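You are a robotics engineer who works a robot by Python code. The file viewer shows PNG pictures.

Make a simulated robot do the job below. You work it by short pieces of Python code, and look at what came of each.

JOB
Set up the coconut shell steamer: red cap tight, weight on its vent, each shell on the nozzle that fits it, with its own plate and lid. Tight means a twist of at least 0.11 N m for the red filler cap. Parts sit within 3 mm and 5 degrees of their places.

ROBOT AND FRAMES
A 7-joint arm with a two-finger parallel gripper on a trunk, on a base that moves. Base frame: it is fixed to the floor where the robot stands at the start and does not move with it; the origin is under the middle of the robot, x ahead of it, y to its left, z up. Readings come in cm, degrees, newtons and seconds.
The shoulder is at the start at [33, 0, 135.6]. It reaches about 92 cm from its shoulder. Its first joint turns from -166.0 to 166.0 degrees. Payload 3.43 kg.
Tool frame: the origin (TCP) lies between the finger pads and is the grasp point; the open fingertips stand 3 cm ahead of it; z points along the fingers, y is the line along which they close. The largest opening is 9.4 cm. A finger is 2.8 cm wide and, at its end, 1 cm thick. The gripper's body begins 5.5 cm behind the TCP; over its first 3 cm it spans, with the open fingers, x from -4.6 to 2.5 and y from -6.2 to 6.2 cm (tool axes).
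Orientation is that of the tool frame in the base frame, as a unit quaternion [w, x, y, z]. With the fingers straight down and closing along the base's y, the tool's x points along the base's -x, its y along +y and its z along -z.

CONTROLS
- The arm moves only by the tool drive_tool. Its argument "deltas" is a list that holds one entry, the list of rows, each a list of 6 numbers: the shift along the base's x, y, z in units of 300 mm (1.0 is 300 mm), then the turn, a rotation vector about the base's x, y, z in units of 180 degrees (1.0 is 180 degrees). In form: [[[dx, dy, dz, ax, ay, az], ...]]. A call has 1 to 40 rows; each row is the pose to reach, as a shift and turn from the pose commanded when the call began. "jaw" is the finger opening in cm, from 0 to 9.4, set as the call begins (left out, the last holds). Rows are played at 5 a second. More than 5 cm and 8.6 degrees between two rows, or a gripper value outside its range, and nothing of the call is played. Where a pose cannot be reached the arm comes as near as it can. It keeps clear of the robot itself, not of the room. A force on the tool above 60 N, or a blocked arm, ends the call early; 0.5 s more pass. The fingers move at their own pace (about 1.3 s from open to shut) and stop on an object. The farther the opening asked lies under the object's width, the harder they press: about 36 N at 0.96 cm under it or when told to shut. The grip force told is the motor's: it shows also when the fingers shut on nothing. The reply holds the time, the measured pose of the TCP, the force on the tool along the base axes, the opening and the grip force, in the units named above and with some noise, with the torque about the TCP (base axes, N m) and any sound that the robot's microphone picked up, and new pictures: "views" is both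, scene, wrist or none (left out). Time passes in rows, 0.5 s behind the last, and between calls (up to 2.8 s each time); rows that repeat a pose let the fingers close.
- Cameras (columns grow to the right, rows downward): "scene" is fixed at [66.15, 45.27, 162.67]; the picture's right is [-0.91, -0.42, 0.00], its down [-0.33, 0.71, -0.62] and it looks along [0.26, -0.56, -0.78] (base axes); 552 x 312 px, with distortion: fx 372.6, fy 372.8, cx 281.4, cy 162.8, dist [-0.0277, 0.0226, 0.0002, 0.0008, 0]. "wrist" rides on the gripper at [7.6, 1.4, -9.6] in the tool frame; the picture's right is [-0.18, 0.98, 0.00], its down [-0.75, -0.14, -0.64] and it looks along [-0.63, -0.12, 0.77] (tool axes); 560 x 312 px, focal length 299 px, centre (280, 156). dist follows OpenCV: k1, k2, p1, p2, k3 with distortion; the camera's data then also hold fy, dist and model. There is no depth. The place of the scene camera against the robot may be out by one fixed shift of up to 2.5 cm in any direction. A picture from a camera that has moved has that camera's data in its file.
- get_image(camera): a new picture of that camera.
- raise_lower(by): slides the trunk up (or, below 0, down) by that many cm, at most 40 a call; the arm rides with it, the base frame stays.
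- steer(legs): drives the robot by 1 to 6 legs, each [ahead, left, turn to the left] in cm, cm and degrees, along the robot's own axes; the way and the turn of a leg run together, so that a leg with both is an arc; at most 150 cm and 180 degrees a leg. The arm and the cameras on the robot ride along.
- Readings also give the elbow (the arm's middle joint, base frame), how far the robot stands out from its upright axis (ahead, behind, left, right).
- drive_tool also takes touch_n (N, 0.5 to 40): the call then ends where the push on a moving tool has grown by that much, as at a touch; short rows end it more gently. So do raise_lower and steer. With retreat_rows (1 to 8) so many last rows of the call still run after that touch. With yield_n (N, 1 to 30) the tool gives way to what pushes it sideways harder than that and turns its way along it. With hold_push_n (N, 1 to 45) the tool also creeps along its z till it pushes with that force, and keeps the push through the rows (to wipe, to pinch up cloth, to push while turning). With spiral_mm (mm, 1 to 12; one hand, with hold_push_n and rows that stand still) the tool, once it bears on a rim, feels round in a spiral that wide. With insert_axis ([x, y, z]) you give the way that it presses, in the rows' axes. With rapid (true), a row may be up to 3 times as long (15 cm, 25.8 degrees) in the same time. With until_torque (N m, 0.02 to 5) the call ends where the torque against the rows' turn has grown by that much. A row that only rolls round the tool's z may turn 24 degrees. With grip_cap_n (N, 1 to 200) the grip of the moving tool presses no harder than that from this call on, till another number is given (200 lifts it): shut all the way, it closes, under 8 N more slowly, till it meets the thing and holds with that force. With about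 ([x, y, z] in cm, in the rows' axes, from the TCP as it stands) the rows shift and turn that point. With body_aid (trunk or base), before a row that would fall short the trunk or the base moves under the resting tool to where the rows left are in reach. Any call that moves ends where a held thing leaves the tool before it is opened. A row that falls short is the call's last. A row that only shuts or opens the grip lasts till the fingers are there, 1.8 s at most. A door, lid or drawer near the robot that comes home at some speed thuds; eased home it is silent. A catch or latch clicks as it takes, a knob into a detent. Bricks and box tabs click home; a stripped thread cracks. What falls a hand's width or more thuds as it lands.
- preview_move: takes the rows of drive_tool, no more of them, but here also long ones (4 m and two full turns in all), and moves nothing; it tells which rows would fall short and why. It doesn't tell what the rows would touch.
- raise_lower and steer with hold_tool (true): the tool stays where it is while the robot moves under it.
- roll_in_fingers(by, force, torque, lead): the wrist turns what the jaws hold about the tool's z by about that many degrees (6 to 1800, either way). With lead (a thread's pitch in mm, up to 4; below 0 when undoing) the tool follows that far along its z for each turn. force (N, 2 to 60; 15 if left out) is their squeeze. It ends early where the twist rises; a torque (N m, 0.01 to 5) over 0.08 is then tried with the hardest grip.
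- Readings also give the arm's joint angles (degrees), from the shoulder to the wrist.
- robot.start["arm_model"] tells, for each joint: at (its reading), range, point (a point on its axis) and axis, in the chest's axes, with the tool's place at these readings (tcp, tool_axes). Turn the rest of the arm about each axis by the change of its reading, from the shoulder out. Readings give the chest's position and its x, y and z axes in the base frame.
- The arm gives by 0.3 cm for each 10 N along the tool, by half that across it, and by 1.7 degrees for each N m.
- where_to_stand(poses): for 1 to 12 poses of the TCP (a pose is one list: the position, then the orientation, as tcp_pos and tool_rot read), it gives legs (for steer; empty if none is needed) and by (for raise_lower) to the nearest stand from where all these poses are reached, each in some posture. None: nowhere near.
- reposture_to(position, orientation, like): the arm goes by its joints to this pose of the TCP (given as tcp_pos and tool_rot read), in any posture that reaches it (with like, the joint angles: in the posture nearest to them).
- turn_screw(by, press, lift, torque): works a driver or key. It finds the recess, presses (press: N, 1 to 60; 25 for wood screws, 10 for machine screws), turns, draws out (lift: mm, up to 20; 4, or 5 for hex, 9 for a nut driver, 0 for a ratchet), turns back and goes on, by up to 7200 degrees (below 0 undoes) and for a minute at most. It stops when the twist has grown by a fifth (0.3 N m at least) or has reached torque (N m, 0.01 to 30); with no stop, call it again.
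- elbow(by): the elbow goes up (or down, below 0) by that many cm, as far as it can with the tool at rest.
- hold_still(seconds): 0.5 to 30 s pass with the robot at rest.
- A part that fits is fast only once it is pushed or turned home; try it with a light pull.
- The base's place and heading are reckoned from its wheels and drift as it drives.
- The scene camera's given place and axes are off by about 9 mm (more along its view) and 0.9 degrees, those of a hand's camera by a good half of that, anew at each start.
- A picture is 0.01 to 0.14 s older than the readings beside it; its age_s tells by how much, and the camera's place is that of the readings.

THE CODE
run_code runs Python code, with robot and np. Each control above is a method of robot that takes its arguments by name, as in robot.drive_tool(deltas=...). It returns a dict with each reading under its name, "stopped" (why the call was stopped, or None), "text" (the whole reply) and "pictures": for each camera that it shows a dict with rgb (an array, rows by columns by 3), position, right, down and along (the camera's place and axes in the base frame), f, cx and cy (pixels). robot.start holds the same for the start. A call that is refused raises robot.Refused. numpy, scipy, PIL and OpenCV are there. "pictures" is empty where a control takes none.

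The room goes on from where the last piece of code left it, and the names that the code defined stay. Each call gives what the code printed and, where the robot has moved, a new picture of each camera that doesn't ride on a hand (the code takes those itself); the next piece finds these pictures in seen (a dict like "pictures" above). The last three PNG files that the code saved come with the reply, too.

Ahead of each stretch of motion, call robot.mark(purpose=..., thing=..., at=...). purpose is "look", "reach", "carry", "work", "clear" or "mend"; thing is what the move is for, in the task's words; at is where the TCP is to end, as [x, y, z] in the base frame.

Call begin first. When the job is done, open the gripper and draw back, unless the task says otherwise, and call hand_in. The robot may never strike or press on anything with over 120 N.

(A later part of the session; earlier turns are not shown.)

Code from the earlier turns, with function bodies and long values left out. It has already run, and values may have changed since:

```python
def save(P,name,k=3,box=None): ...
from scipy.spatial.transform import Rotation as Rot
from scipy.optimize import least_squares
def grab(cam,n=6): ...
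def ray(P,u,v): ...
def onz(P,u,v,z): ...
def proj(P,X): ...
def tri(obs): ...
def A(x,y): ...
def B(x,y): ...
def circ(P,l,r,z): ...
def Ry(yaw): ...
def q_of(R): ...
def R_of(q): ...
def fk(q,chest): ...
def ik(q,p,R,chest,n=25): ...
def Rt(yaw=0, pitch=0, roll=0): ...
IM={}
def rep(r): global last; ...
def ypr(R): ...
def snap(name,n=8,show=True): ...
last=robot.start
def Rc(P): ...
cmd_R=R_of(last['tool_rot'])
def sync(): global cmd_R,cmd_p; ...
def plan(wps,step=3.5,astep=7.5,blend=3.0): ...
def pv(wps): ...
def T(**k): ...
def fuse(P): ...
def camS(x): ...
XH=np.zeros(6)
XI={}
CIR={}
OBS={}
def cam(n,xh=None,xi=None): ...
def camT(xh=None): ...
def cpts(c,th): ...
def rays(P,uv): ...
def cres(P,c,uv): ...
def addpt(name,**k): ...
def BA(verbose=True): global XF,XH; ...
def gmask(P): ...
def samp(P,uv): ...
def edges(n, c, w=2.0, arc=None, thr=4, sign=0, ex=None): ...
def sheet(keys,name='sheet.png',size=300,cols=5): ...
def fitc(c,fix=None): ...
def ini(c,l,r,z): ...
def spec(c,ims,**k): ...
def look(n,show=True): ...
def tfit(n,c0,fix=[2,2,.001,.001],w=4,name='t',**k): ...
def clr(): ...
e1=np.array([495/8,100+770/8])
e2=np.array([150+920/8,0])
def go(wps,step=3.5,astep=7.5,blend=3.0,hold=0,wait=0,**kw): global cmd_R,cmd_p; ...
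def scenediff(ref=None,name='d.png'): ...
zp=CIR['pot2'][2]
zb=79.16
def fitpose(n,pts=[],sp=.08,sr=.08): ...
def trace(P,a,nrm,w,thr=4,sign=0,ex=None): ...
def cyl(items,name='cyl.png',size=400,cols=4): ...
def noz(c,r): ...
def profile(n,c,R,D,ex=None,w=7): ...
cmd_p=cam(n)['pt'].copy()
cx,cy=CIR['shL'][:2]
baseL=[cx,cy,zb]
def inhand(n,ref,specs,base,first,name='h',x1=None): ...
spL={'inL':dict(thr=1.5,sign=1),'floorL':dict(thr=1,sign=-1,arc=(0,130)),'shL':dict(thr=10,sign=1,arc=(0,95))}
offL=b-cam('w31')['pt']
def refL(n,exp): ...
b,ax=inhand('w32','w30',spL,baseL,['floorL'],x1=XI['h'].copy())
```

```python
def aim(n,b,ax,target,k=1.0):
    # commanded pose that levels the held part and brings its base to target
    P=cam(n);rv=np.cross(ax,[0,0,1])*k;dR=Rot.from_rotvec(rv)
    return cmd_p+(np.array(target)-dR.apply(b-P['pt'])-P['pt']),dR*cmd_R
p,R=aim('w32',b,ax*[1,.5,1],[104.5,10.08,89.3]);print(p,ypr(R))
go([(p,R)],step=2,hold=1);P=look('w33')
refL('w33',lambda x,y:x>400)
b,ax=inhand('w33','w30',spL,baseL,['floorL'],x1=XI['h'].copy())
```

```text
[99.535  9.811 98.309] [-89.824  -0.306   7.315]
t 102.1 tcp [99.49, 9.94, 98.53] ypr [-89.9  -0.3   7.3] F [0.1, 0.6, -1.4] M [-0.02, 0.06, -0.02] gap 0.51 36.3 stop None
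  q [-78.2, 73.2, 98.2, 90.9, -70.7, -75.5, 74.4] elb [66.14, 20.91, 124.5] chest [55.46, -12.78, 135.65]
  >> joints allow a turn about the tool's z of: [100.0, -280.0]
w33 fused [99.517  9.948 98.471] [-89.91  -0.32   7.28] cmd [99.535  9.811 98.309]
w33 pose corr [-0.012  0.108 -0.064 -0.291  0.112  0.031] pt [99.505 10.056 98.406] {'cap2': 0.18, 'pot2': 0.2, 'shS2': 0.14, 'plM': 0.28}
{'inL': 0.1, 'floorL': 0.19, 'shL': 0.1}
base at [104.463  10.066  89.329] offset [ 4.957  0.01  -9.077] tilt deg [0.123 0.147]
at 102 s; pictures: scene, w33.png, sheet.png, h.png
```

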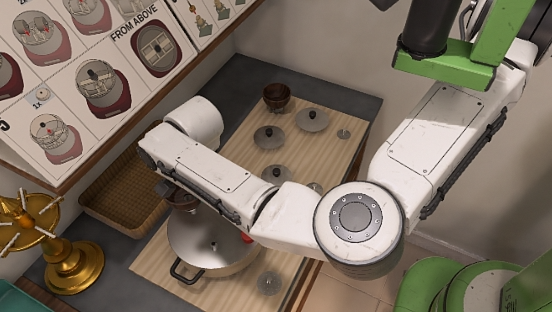

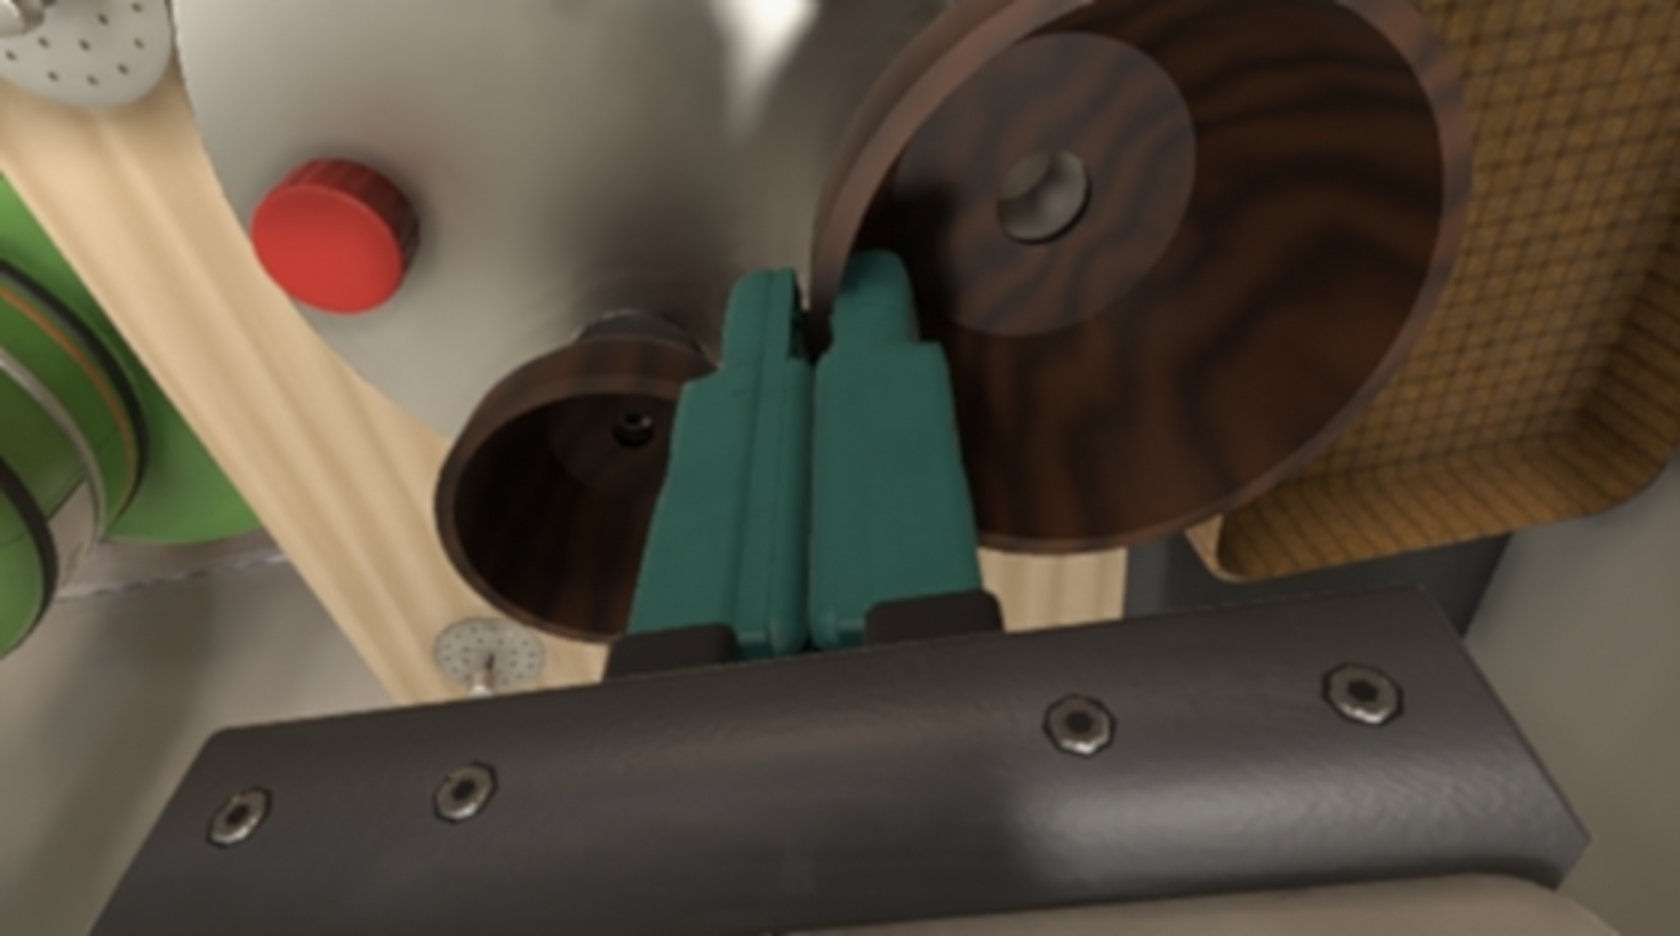

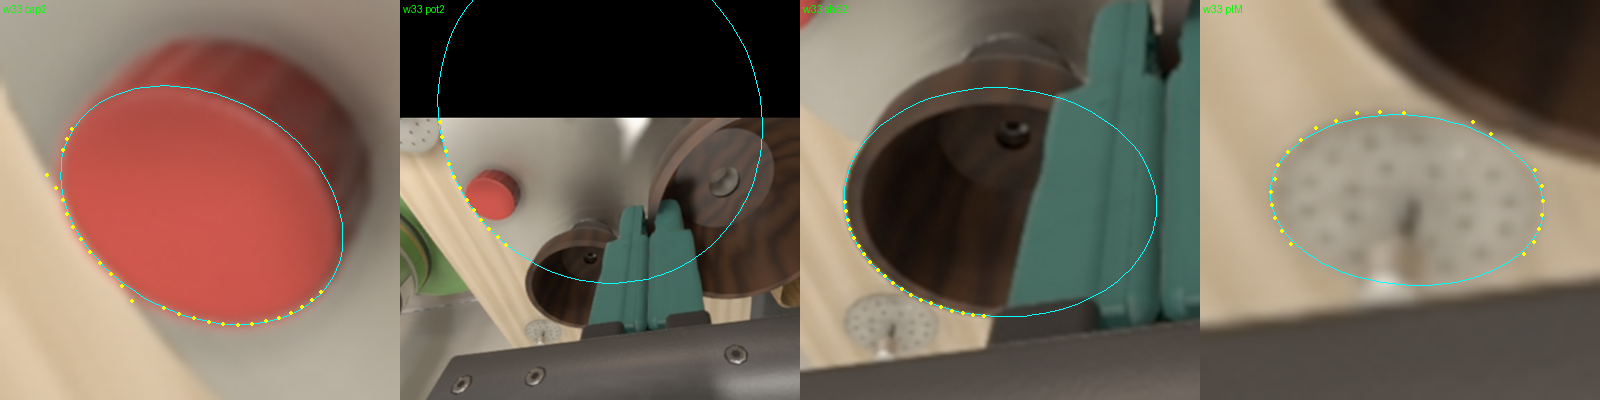

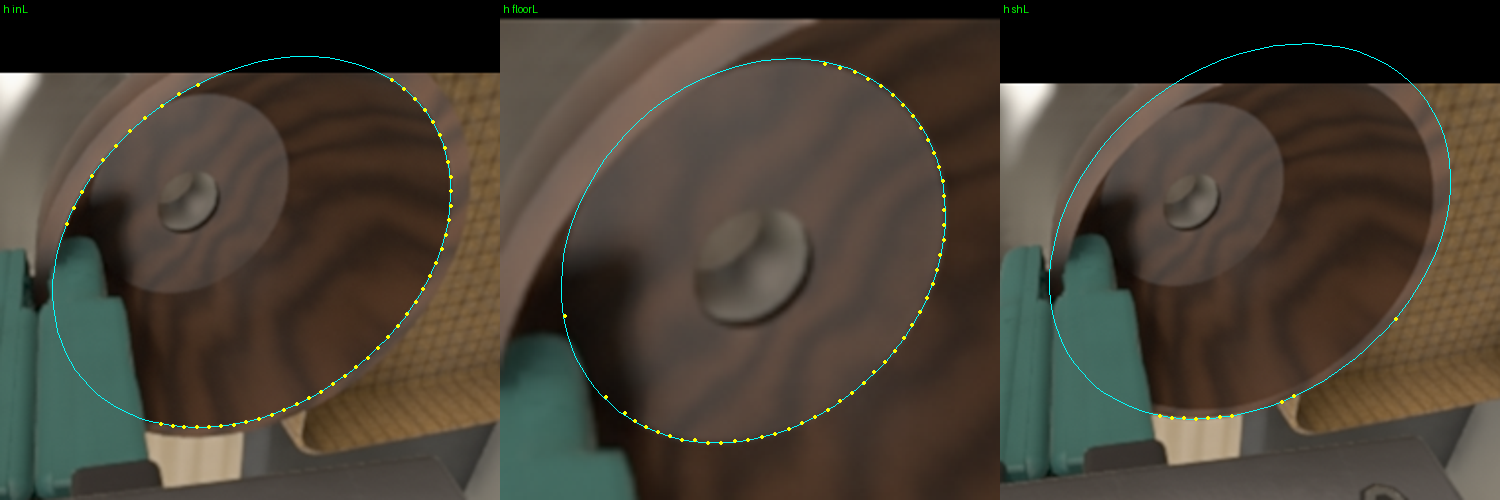

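```python
go([(cmd_p+[.03,0,-3.5],None)],step=.25,touch_n=4,hold=1);P=look('w34')
refL('w34',lambda x,y:x>380)
b,ax=inhand('w34','w30',spL,baseL,['floorL'],x1=XI['h'].copy())
```

```text
t 105.8 tcp [99.5, 9.93, 95.4] ypr [-89.9  -0.4   7.2] F [-0.6, 0.4, -1.5] M [0.06, 0.13, 0.01] gap 0.51 35.9 stop stopped in row 16: the force on the tool changed by as much as was asked; the commanded pose now lies on the row's line, as far along as the tool got
  q [-77.6, 71.1, 100.4, 88.3, -68.9, -72.8, 75.2] elb [66.48, 20.29, 123.28] chest [55.46, -12.78, 135.64]
  >> joints allow a turn about the tool's z of: [100.0, -280.0]
  >> stopped in row 16: the force on the tool changed by as much as was asked; the commanded pose now lies on the row's line, as far along as the tool got
  (synced)
w34 fused [99.478  9.986 95.36 ] [-89.89  -0.41   7.15] cmd [99.5   9.93 95.4 ]
w34 pose corr [ 0.028 -0.038 -0.133  0.026 -0.064  0.038] pt [99.506  9.948 95.227] {'cap2': 0.33, 'pot2': 0.2, 'shS2': 0.06}
{'inL': 0.1, 'floorL': 0.19, 'shL': 0.11}
base at [104.445  10.03   86.14 ] offset [ 4.939  0.082 -9.087] tilt deg [ 0.265 -0.244]
at 106 s; pictures: scene, w34.png, sheet.png, h.png
```

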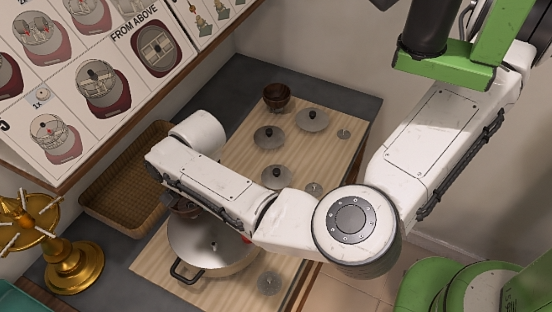

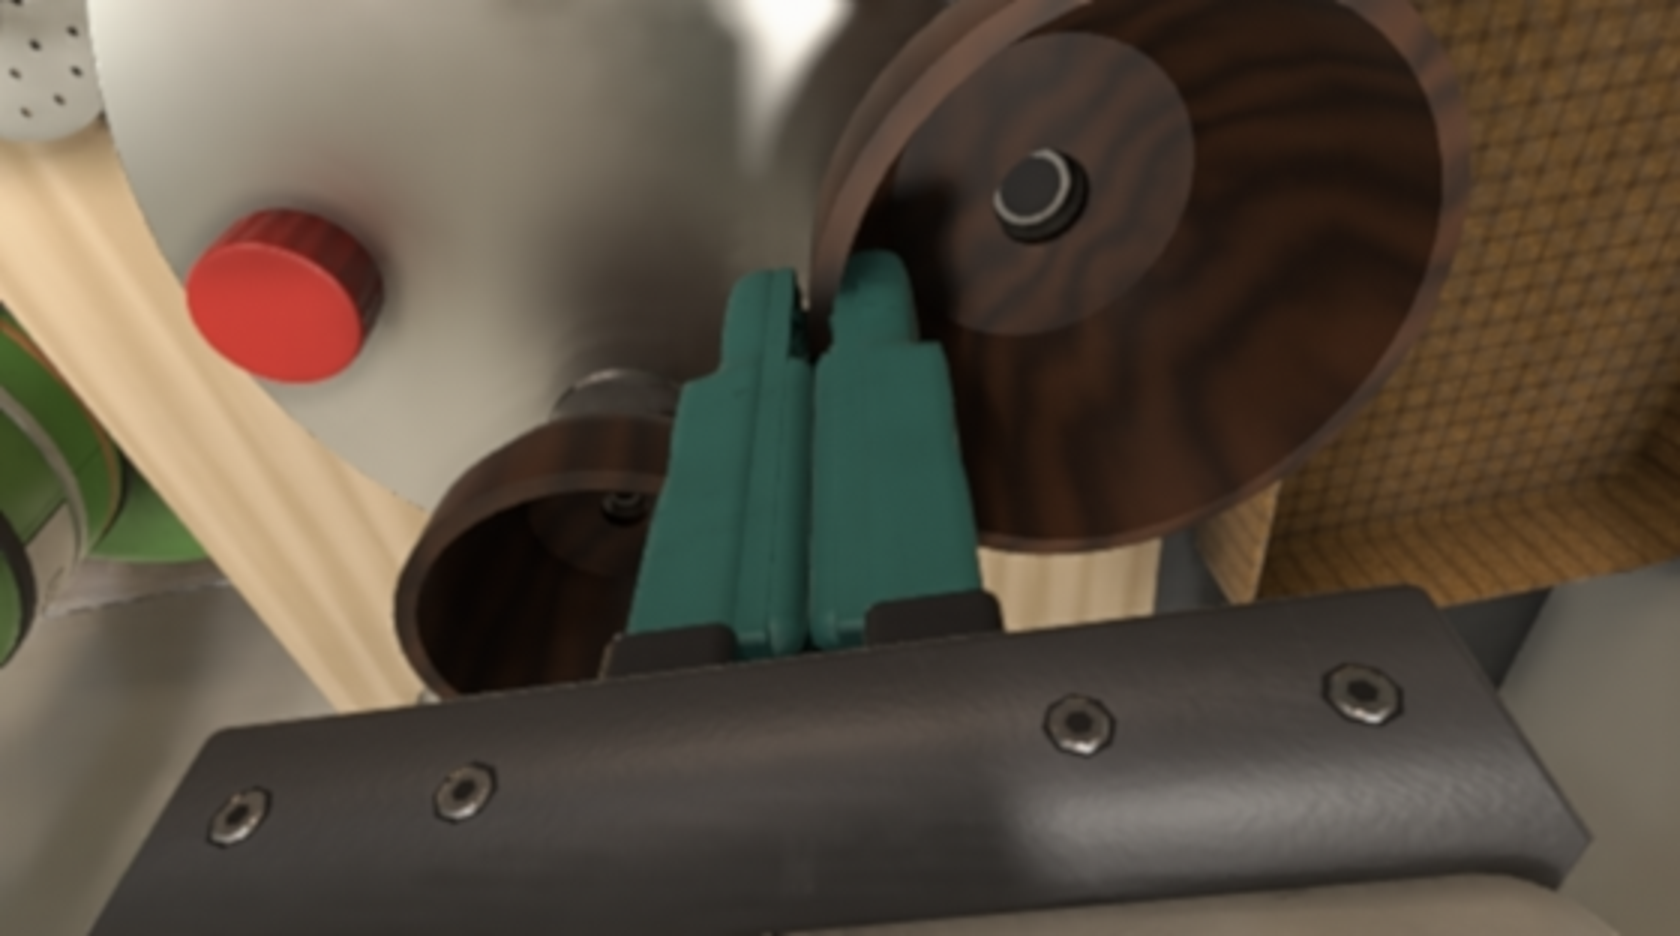

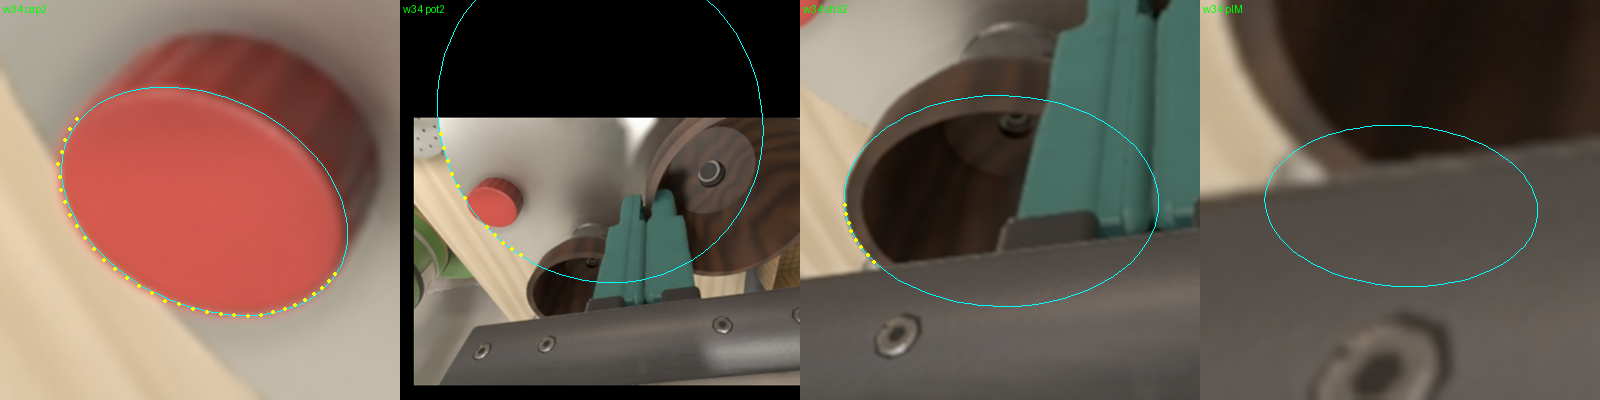

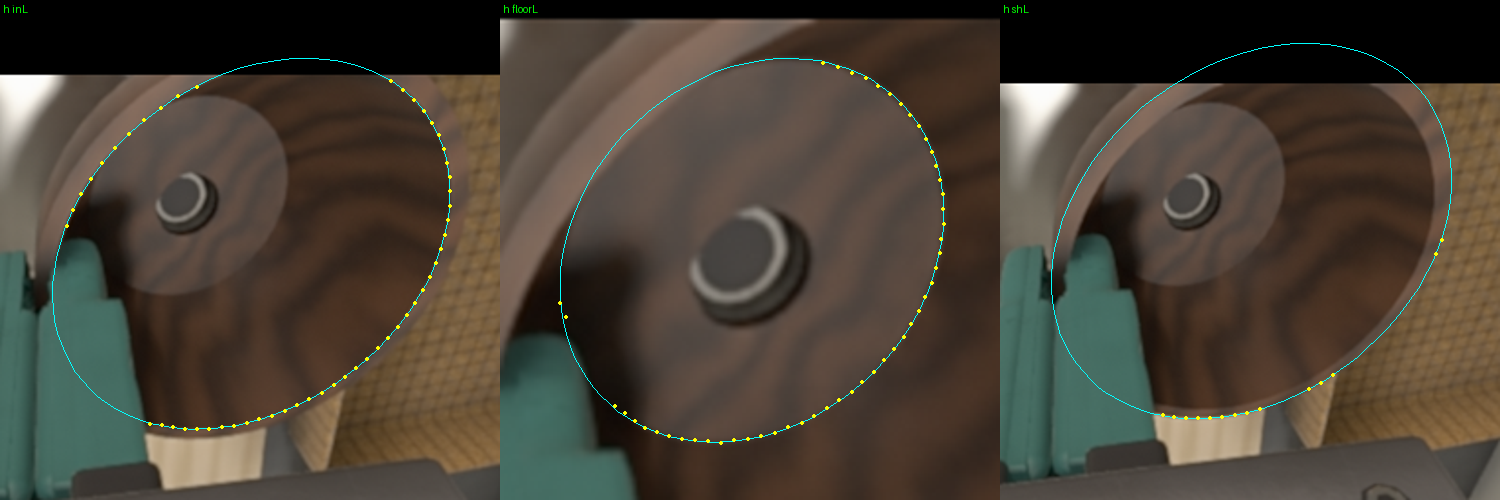

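```python
seatL=b.copy()
CIR['shM']=np.r_[circ(cam('S0'),A(475,178),A(760,172),86.25)[0],4.57];print(CIR['shM'])
edges('S0','shM',w=2,arc=(0,95),sign=1);edges('w2','shM',w=3,arc=(40,95),sign=2);print(fitc('shM',[1,1,.01,.01]))
CIR['inM']=CIR['shM']-[0,0,0,.4]
for w in(2,1.2):
    for n in('w1','w2','w29','w30'): edges(n,'inM',w=w,thr=1.5,sign=1)
    print(fitc('inM',[1,1,.05,.03]))
sheet([(n,'inM') for n in('w1','w2','w29','w30')]+[('S0','shM'),('w2','shM')],size=400,cols=4)
S=cam('S0');o,d1=ray(S,*e1);o,d2=ray(S,*e2);pn=np.cross(d1,d2);pn/=np.linalg.norm(pn);pn*=np.sign(pn[0])
def clearance(wps):
    q=np.array(last['joint angles']);ch=np.array(last['chest position'])
    for p,R in wps:
        q,e,pts,axs=ik(q,p,R,ch);a6=axs[5];c=pts[5]-10*a6;u=axs[4];v=np.cross(a6,u);th=np.linspace(0,6.28,60)
        X=np.vstack([c+4.5*(np.outer(np.cos(th),u)+np.outer(np.sin(th),v)),pts[5]-3*a6+5.2*(np.outer(np.cos(th),u)+np.outer(np.sin(th),v))])
        print(p,q.round(0),'elbow',pts[3].round(0),'xmax',X[X[:,0].argmax()].round(1),'to plane',round(-((X-o)@pn).max(),1))
RM=Rt(-90,0,7)
clearance([((99,10,99.5),RM),((96.5,-33,94),RM),((98.8,-37.3,91),RM),((99.2,-37.3,87.6),RM),((95,-30,95),RM)])
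```

```text
[103.682 -37.112  86.25    4.57 ]
[103.694 -37.031  86.251   4.571]
[103.655 -37.049  86.294   4.146]
[103.638 -37.038  86.302   4.139]
(99, 10, 99.5) [-79.  74.  98.  92. -72. -76.  74.] elbow [ 66.  21. 125.] xmax [103.5  18.4 120.1] to plane 0.0
(96.5, -33, 94) [-28.  60.  94.  97. -53. -88.  20.] elbow [ 85.  -1. 117.] xmax [105.  -33.5 114.1] to plane -0.1
(98.8, -37.3, 91) [-19.  58.  91.  85. -52. -83.  22.] elbow [ 87.  -6. 116.] xmax [107.3 -37.4 111.2] to plane 0.1
(99.2, -37.3, 87.6) [-18.  56.  92.  80. -50. -80.  24.] elbow [ 86.  -7. 115.] xmax [107.7 -37.1 108. ] to plane 2.2
(95, -30, 95) [-34.  61.  96. 103. -54. -89.  20.] elbow [ 84.   2. 117.] xmax [103.5 -30.6 115.2] to plane 0.4
at 106 s; pictures: sheet.png
```

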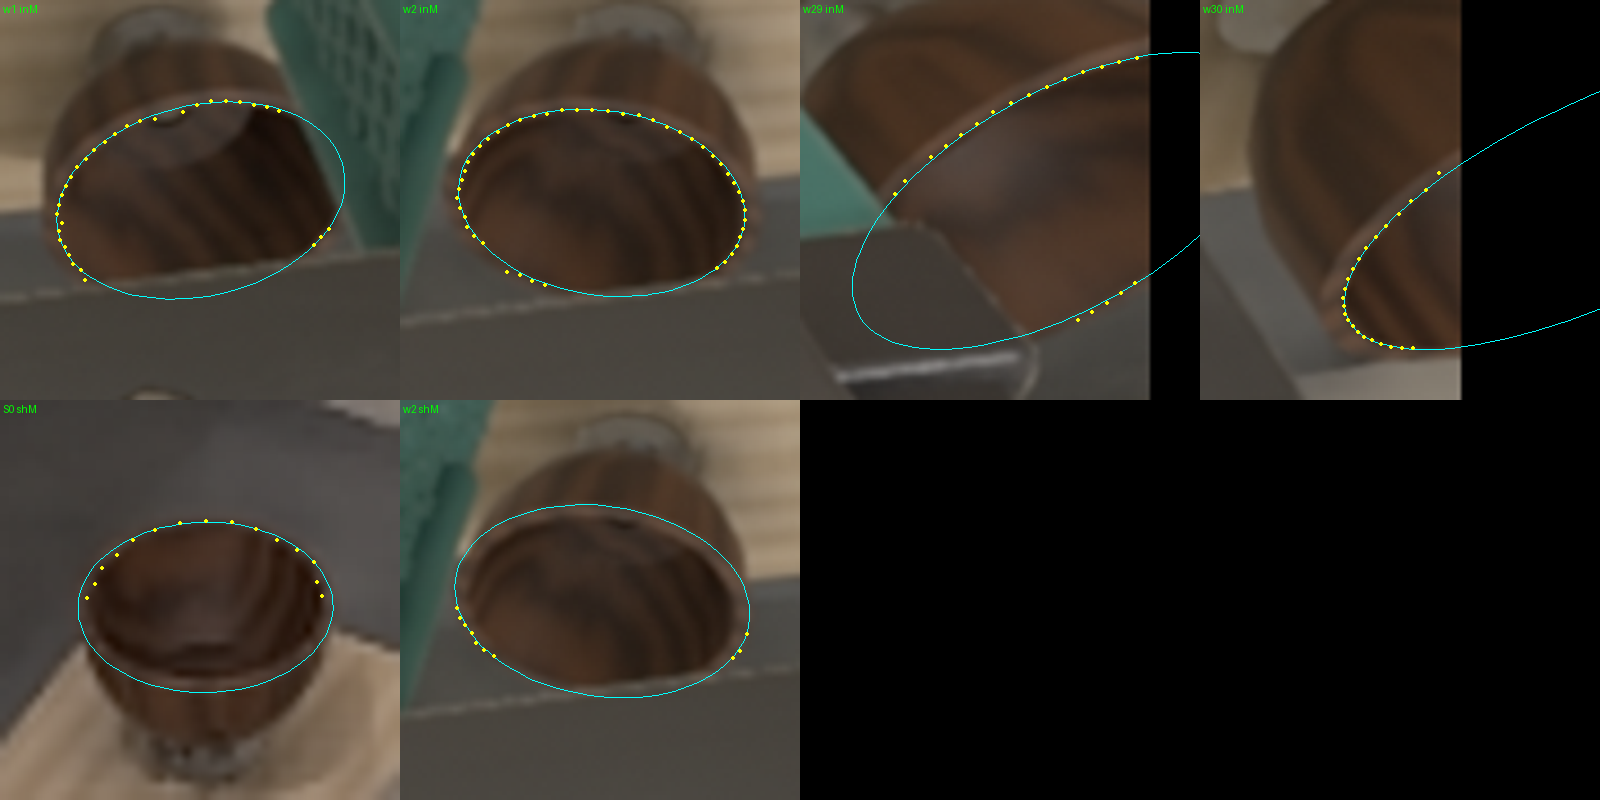

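```python
cmd_p=cam('w34')['pt'].copy()
robot.mark(purpose='reach',thing='middle shell',at=[99.2,-37.04,87.7])
go([((99.05,9.95,99.3),None),((95.5,-25,95),RM),((98.8,-37.04,91.2),RM)],jaw=2.4,wait=3,blend=2,hold=1);P=look('w35')
n='w35';edges(n,'lidL',w=3.5,arc=(0,90));fitpose(n)
```

```text
t 110.9 tcp [98.84, -36.99, 91.01] ypr [-89.7   0.2   7.3] F [0.9, -0.2, -0.1] M [0.02, -0.05, -0.02] gap 2.39 0.0 stop None
  q [-19.9, 57.5, 90.3, 85.7, -50.8, -84.6, 22.7] elb [86.03, -5.65, 115.71] chest [55.46, -12.81, 135.62]
  >> joints allow a turn about the tool's z of: [160.0, -230.0]
w35 fused [ 98.827 -37.017  91.048] [-89.74   0.09   7.25] cmd [ 98.8  -37.04  91.2 ]
w35 pose corr [-0.136 -0.066  0.075 -0.014  0.024  0.007] pt [ 98.691 -37.084  91.123] {'lidL': 0.09}
at 111 s; pictures: scene, w35.png
```

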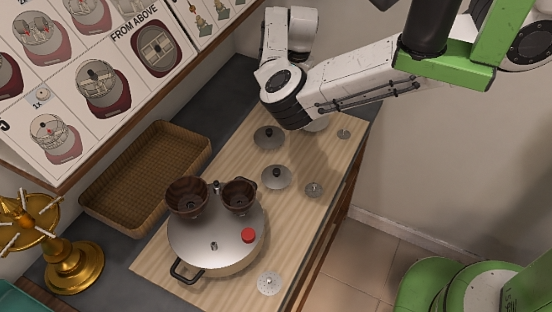

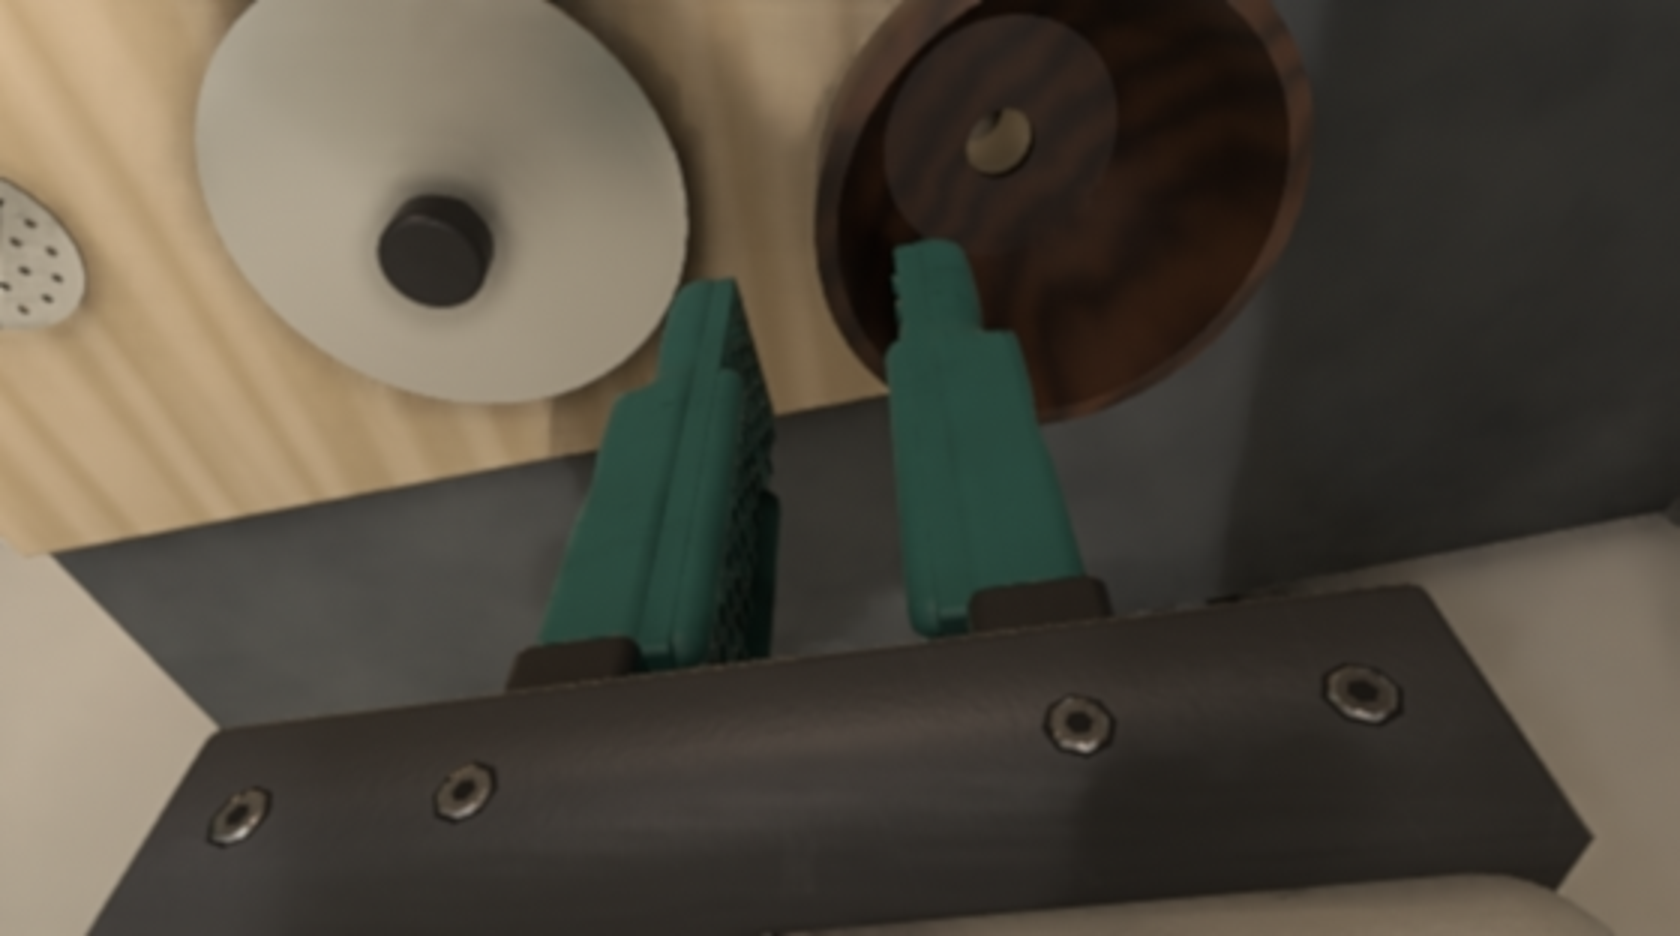

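```python
n='w35';P=cam(n)
for k in [k for k in OBS if k[1]=='shM']: OBS.pop(k)
CIR['floorM']=np.r_[onz(P,1000/3,142/3,82.1),2.6];edges(n,'floorM',w=3,thr=1,sign=-1);print(fitc('floorM',[1,1,.001,1]))
CIR['shM']=np.r_[CIR['floorM'][:2],86.28,4.56];edges(n,'shM',w=3,arc=(0,95),sign=2,thr=2);print(fitc('shM',[1,1,.01,.01]))
CIR['inM']=CIR['shM']-[0,0,0,.4];edges(n,'inM',w=1.5,thr=1.5,sign=1);print(fitc('inM'));edges(n,'inM',w=1.2,thr=1.5,sign=1);print(fitc('inM'))
CIR['holeM']=np.r_[CIR['floorM'][:3],.74];edges(n,'holeM',w=1.5);print(fitc('holeM',[.01,.01,.01,1]))
cx,cy,zr=CIR['inM'][:3];cmd_p=P['pt'].copy()
go([((cx-4.47,cy,zr+1.4),Rt(-90.2,-.1,6.8))],step=1.5,hold=1);P=look('w36')
n='w36';edges(n,'floorM',w=3,thr=1,sign=-1,arc=(0,120));edges(n,'lidL',w=3.5,arc=(0,90));fitpose(n);edges(n,'inM',w=1.5,thr=1.5,sign=1);fitpose(n)
sheet([('w35','inM'),('w35','floorM'),(n,'inM'),(n,'floorM')],size=400,cols=4)
```

```text
[103.626 -36.981  82.1     2.593]
[103.646 -36.989  86.281   4.563]
[103.628 -36.993  86.316   4.152]
[103.629 -36.993  86.315   4.152]
[103.601 -36.94   82.092   0.711]
t 112.0 tcp [99.18, -36.96, 87.96] ypr [-90.    0.2   7.1] F [-0.2, -0.2, 0.2] M [0.0, -0.01, 0.02] gap 2.39 0.0 stop None
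  q [-19.1, 55.9, 91.7, 80.9, -50.1, -80.3, 25.0] elb [85.52, -6.32, 114.67] chest [55.46, -12.8, 135.6]
  >> joints allow a turn about the tool's z of: [160.0, -230.0]
w36 fused [ 99.264 -36.951  87.857] [-90.06   0.15   7.06] cmd [ 99.159 -36.993  87.715]
w36 pose corr [-0.064 -0.04   0.019 -0.025  0.027  0.035] pt [ 99.2   -36.992  87.876] {'floorM': 0.12, 'lidL': 0.07}
w36 pose corr [-0.058 -0.05   0.014  0.005  0.058  0.011] pt [ 99.206 -37.002  87.871] {'floorM': 0.13, 'lidL': 0.07, 'inM': 0.09}
at 112 s; pictures: scene, w36.png, sheet.png
```

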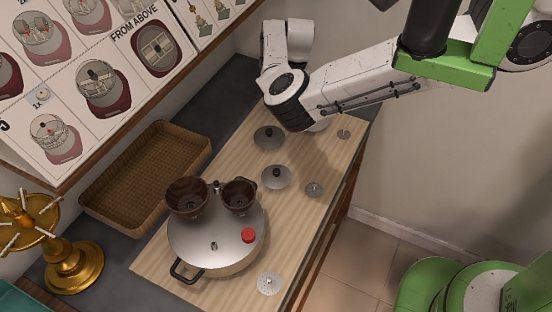

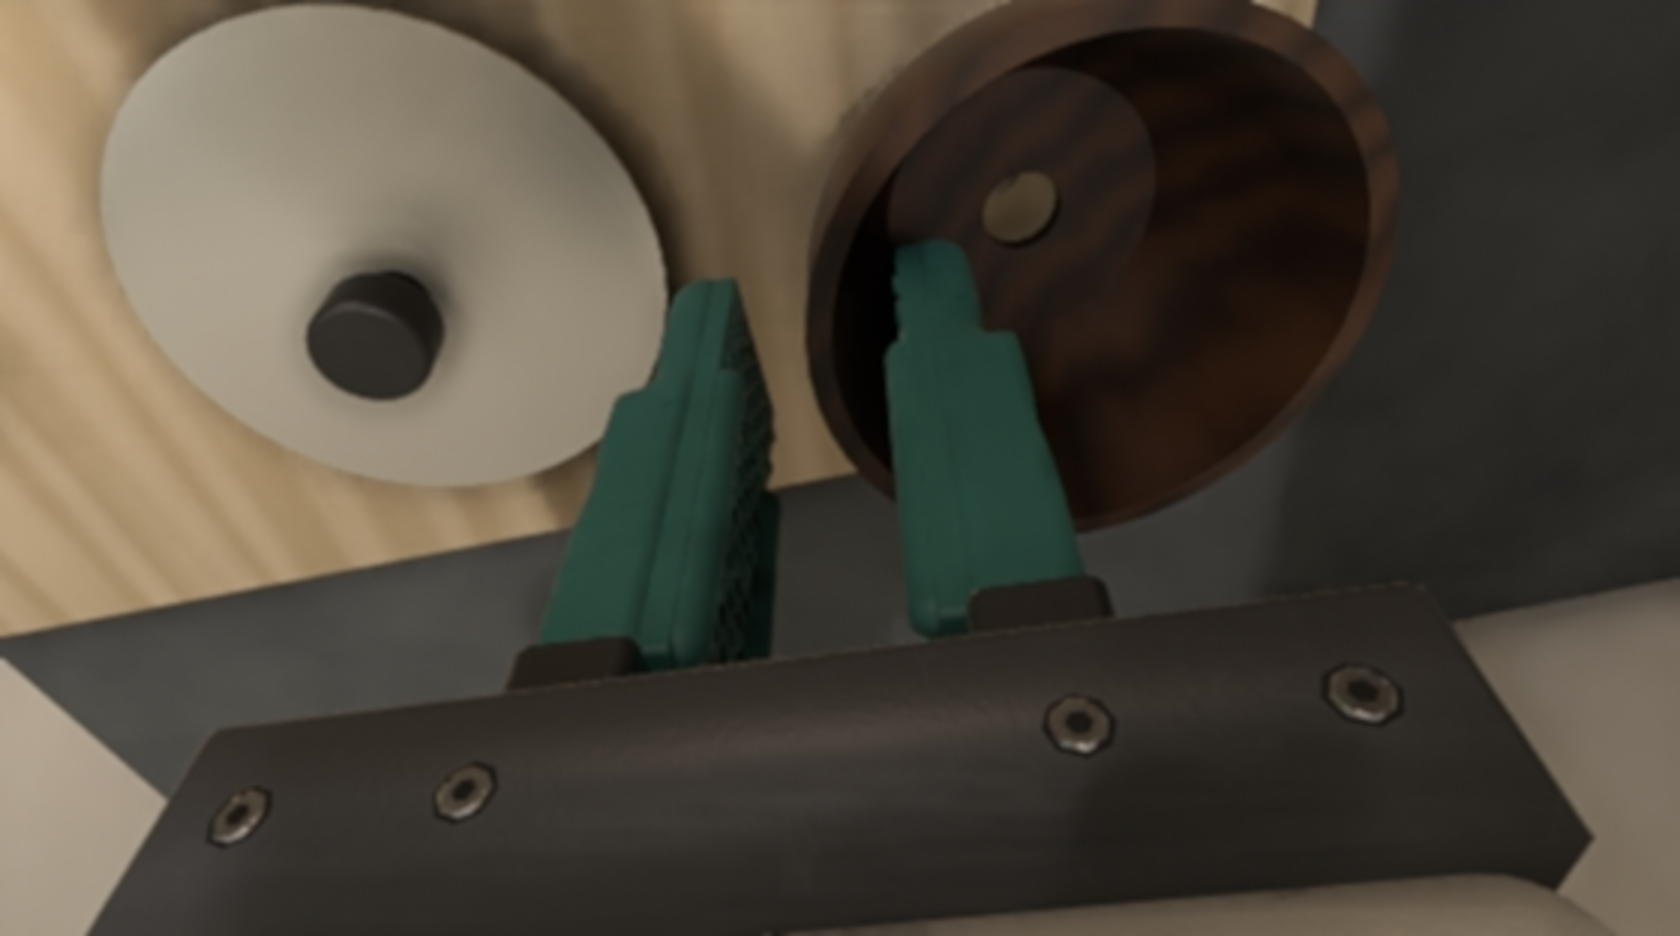

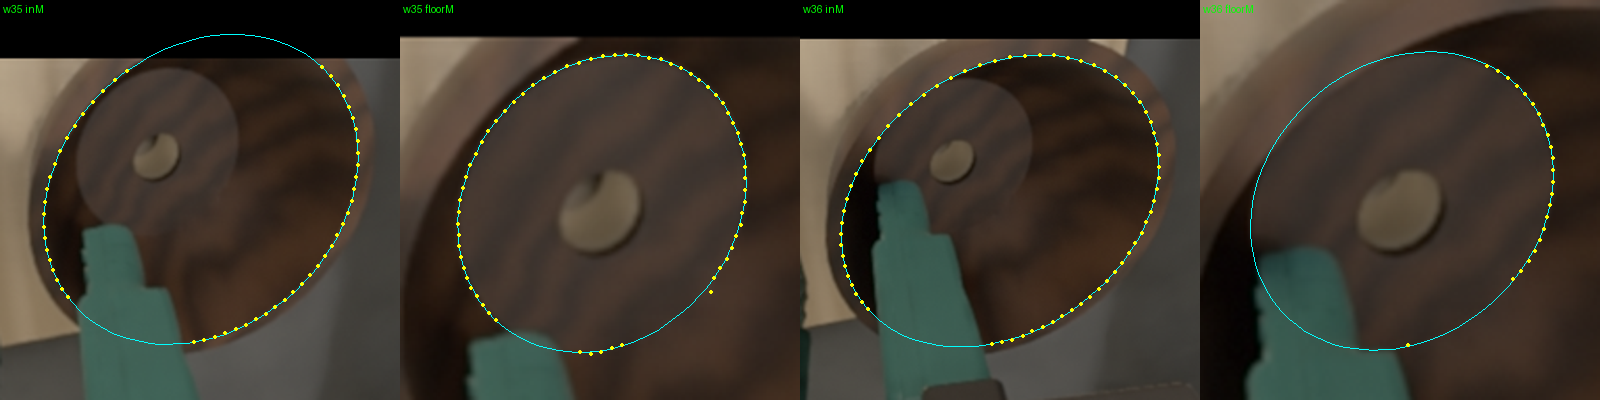

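```python
go([(cmd_p+[-.03,0,-.1],None)],jaw=0,hold=4);P=look('w37',False)
spM={'inM':dict(thr=1.5,sign=1),'floorM':dict(thr=1,sign=-1,arc=(0,130)),'shM':dict(thr=10,sign=1,arc=(0,95))};baseM=[cx,cy,zb]
b,ax=inhand('w37','w36',spM,baseM,['floorM'])
offM=b-cam('w37')['pt']
if abs(ax[:2]).max()<.05 and abs(b[2]-zb)<.3:
    robot.mark(purpose='carry',thing='middle shell',at=[90.4,16.15,94.8])
    x,y=94.85-offM[0],16.15-offM[1]-.1
    go([((98.7,-36.8,90.8),None),((94,-31,96),None),((x,-8,103.6),None),((x,y,103.6),None),((x,y,98.4),None)],step=3.2,blend=2,hold=1);P=look('w38')
```

```text
t 113.1 tcp [99.23, -37.01, 87.82] ypr [-90.    0.2   7.1] F [0.2, 0.1, 0.8] M [0.03, -0.02, 0.0] gap 0.52 36.1 stop None
  q [-19.1, 55.8, 91.7, 80.8, -50.0, -80.2, 25.0] elb [85.44, -6.59, 114.68] chest [55.46, -12.8, 135.6]
  >> mean force: [0.21, -0.14, 0.17]
  >> joints allow a turn about the tool's z of: [160.0, -230.0]
w37 fused [ 99.241 -37.016  87.837] [-90.09   0.15   7.04] cmd [ 99.129 -36.993  87.615]
{'inM': 0.1, 'floorM': 0.1, 'shM': 0.25}
base at [103.71  -36.965  79.253] offset [ 4.469  0.051 -8.584] tilt deg [-0.155  0.407]
t 117.9 tcp [90.28, 15.97, 98.37] ypr [-90.2   0.1   7.1] F [-0.3, -0.3, -0.4] M [-0.01, 0.02, -0.03] gap 0.51 35.8 stop None
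  q [-94.8, 74.2, 101.4, 98.8, -71.7, -74.6, 83.0] elb [56.15, 22.88, 124.85] chest [55.37, -12.87, 135.6]
  >> joints allow a turn about the tool's z of: [90.0, -280.0]
w38 fused [90.381 15.996 98.36 ] [-90.2    0.12   6.95] cmd [90.381 15.999 98.4  ]
at 118 s; pictures: scene, h.png, w38.png
```

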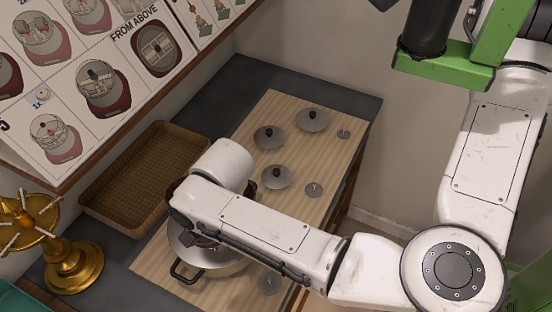

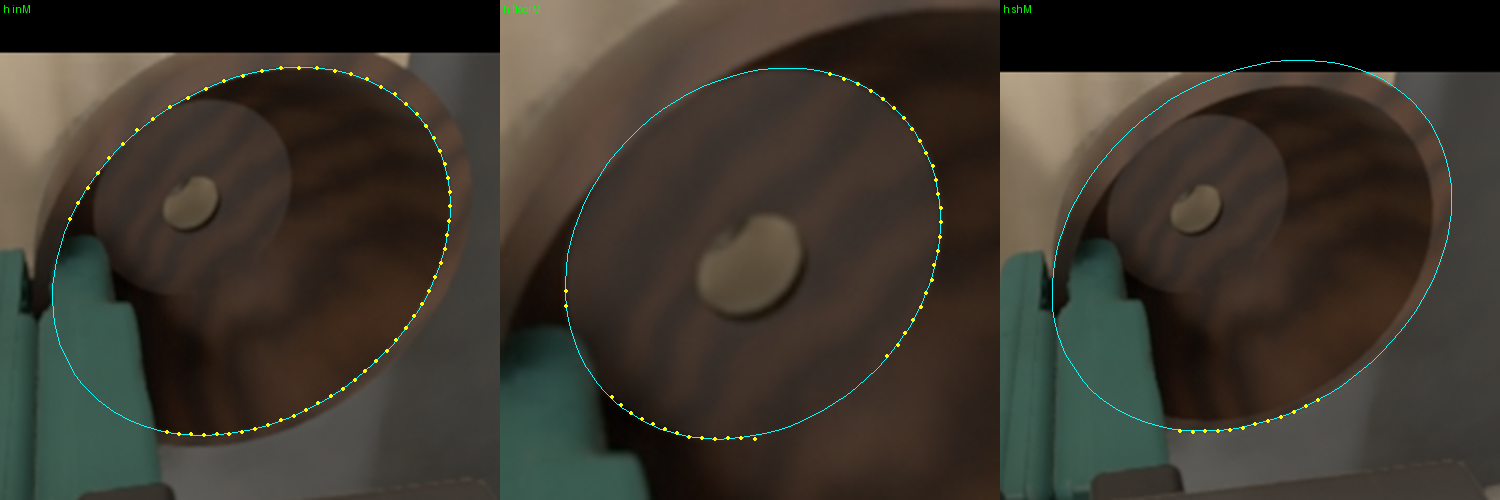

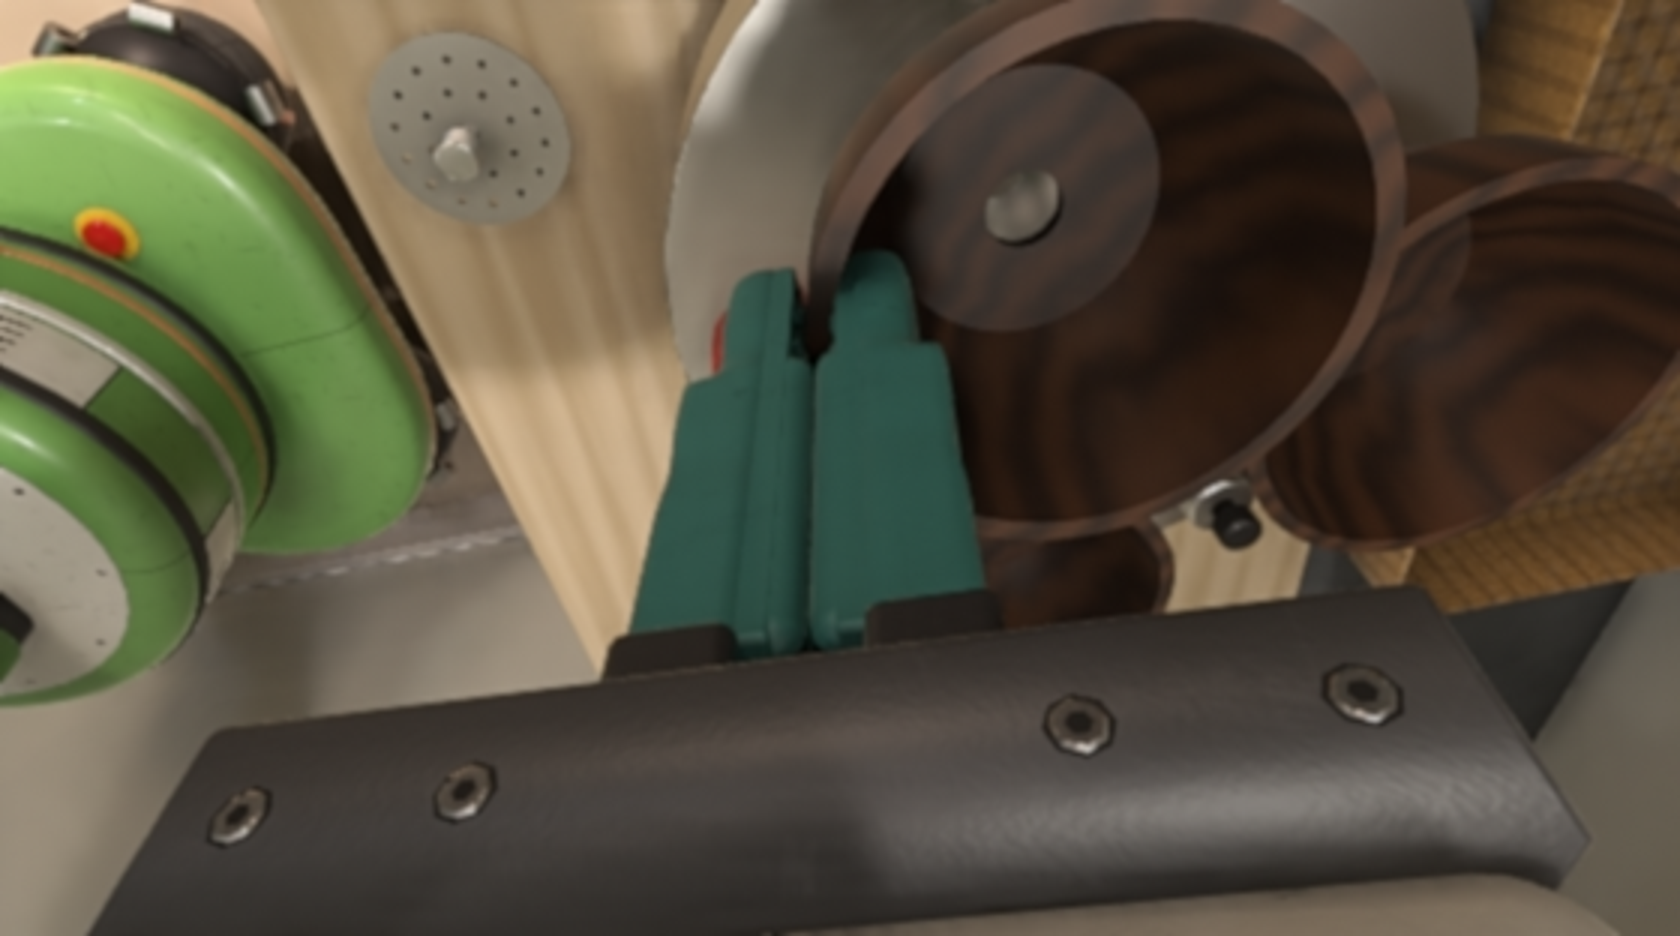

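```python
CIR['inL2']=np.array([104.47,10.04,zp+7.605,4.653]);CIR['wk2']=np.array([101.91,2.47,zp+3.66,.671])
def refM(n,exp,exl):
    edges(n,'plL',w=3);edges(n,'pot2',w=2.5,ex=exp,thr=2);edges(n,'wk2',w=2.5,sign=1,arc=(0,90));fitpose(n);edges(n,'inL2',w=1.3,thr=1.5,sign=1,ex=exl);fitpose(n)
    sheet([(n,c) for c in('plL','pot2','wk2','inL2')],size=400,cols=4)
refM('w38',lambda x,y:~((x<780)|((x>1420)&(y<125))),lambda x,y:(x<1420)&(y<480))
b,ax=inhand('w38','w36',spM,baseM,['floorM'],x1=XI['h'].copy())
print(tfit('w28',CIR['nM2'],w=2.5,sign=1),CIR['nM2']);clr()
```

```text
w38 pose corr [ 0.094  0.03   0.1   -0.01   0.068  0.312] pt [90.475 16.026 98.46 ] {'plL': 0.4, 'pot2': 0.31, 'wk2': 0.22}
w38 pose corr [0.084 0.011 0.1   0.026 0.038 0.269] pt [90.465 16.007 98.461] {'plL': 0.42, 'pot2': 0.31, 'wk2': 0.24, 'inL2': 0.12}
{'inM': 0.1, 'floorM': 0.09, 'shM': 0.19}
base at [94.908 16.05  89.82 ] offset [ 4.443  0.043 -8.641] tilt deg [0.196 0.506]
[94.867 16.229 88.37   0.431] [94.848 16.15  88.37   0.431]
at 118 s; pictures: sheet.png, h.png
```

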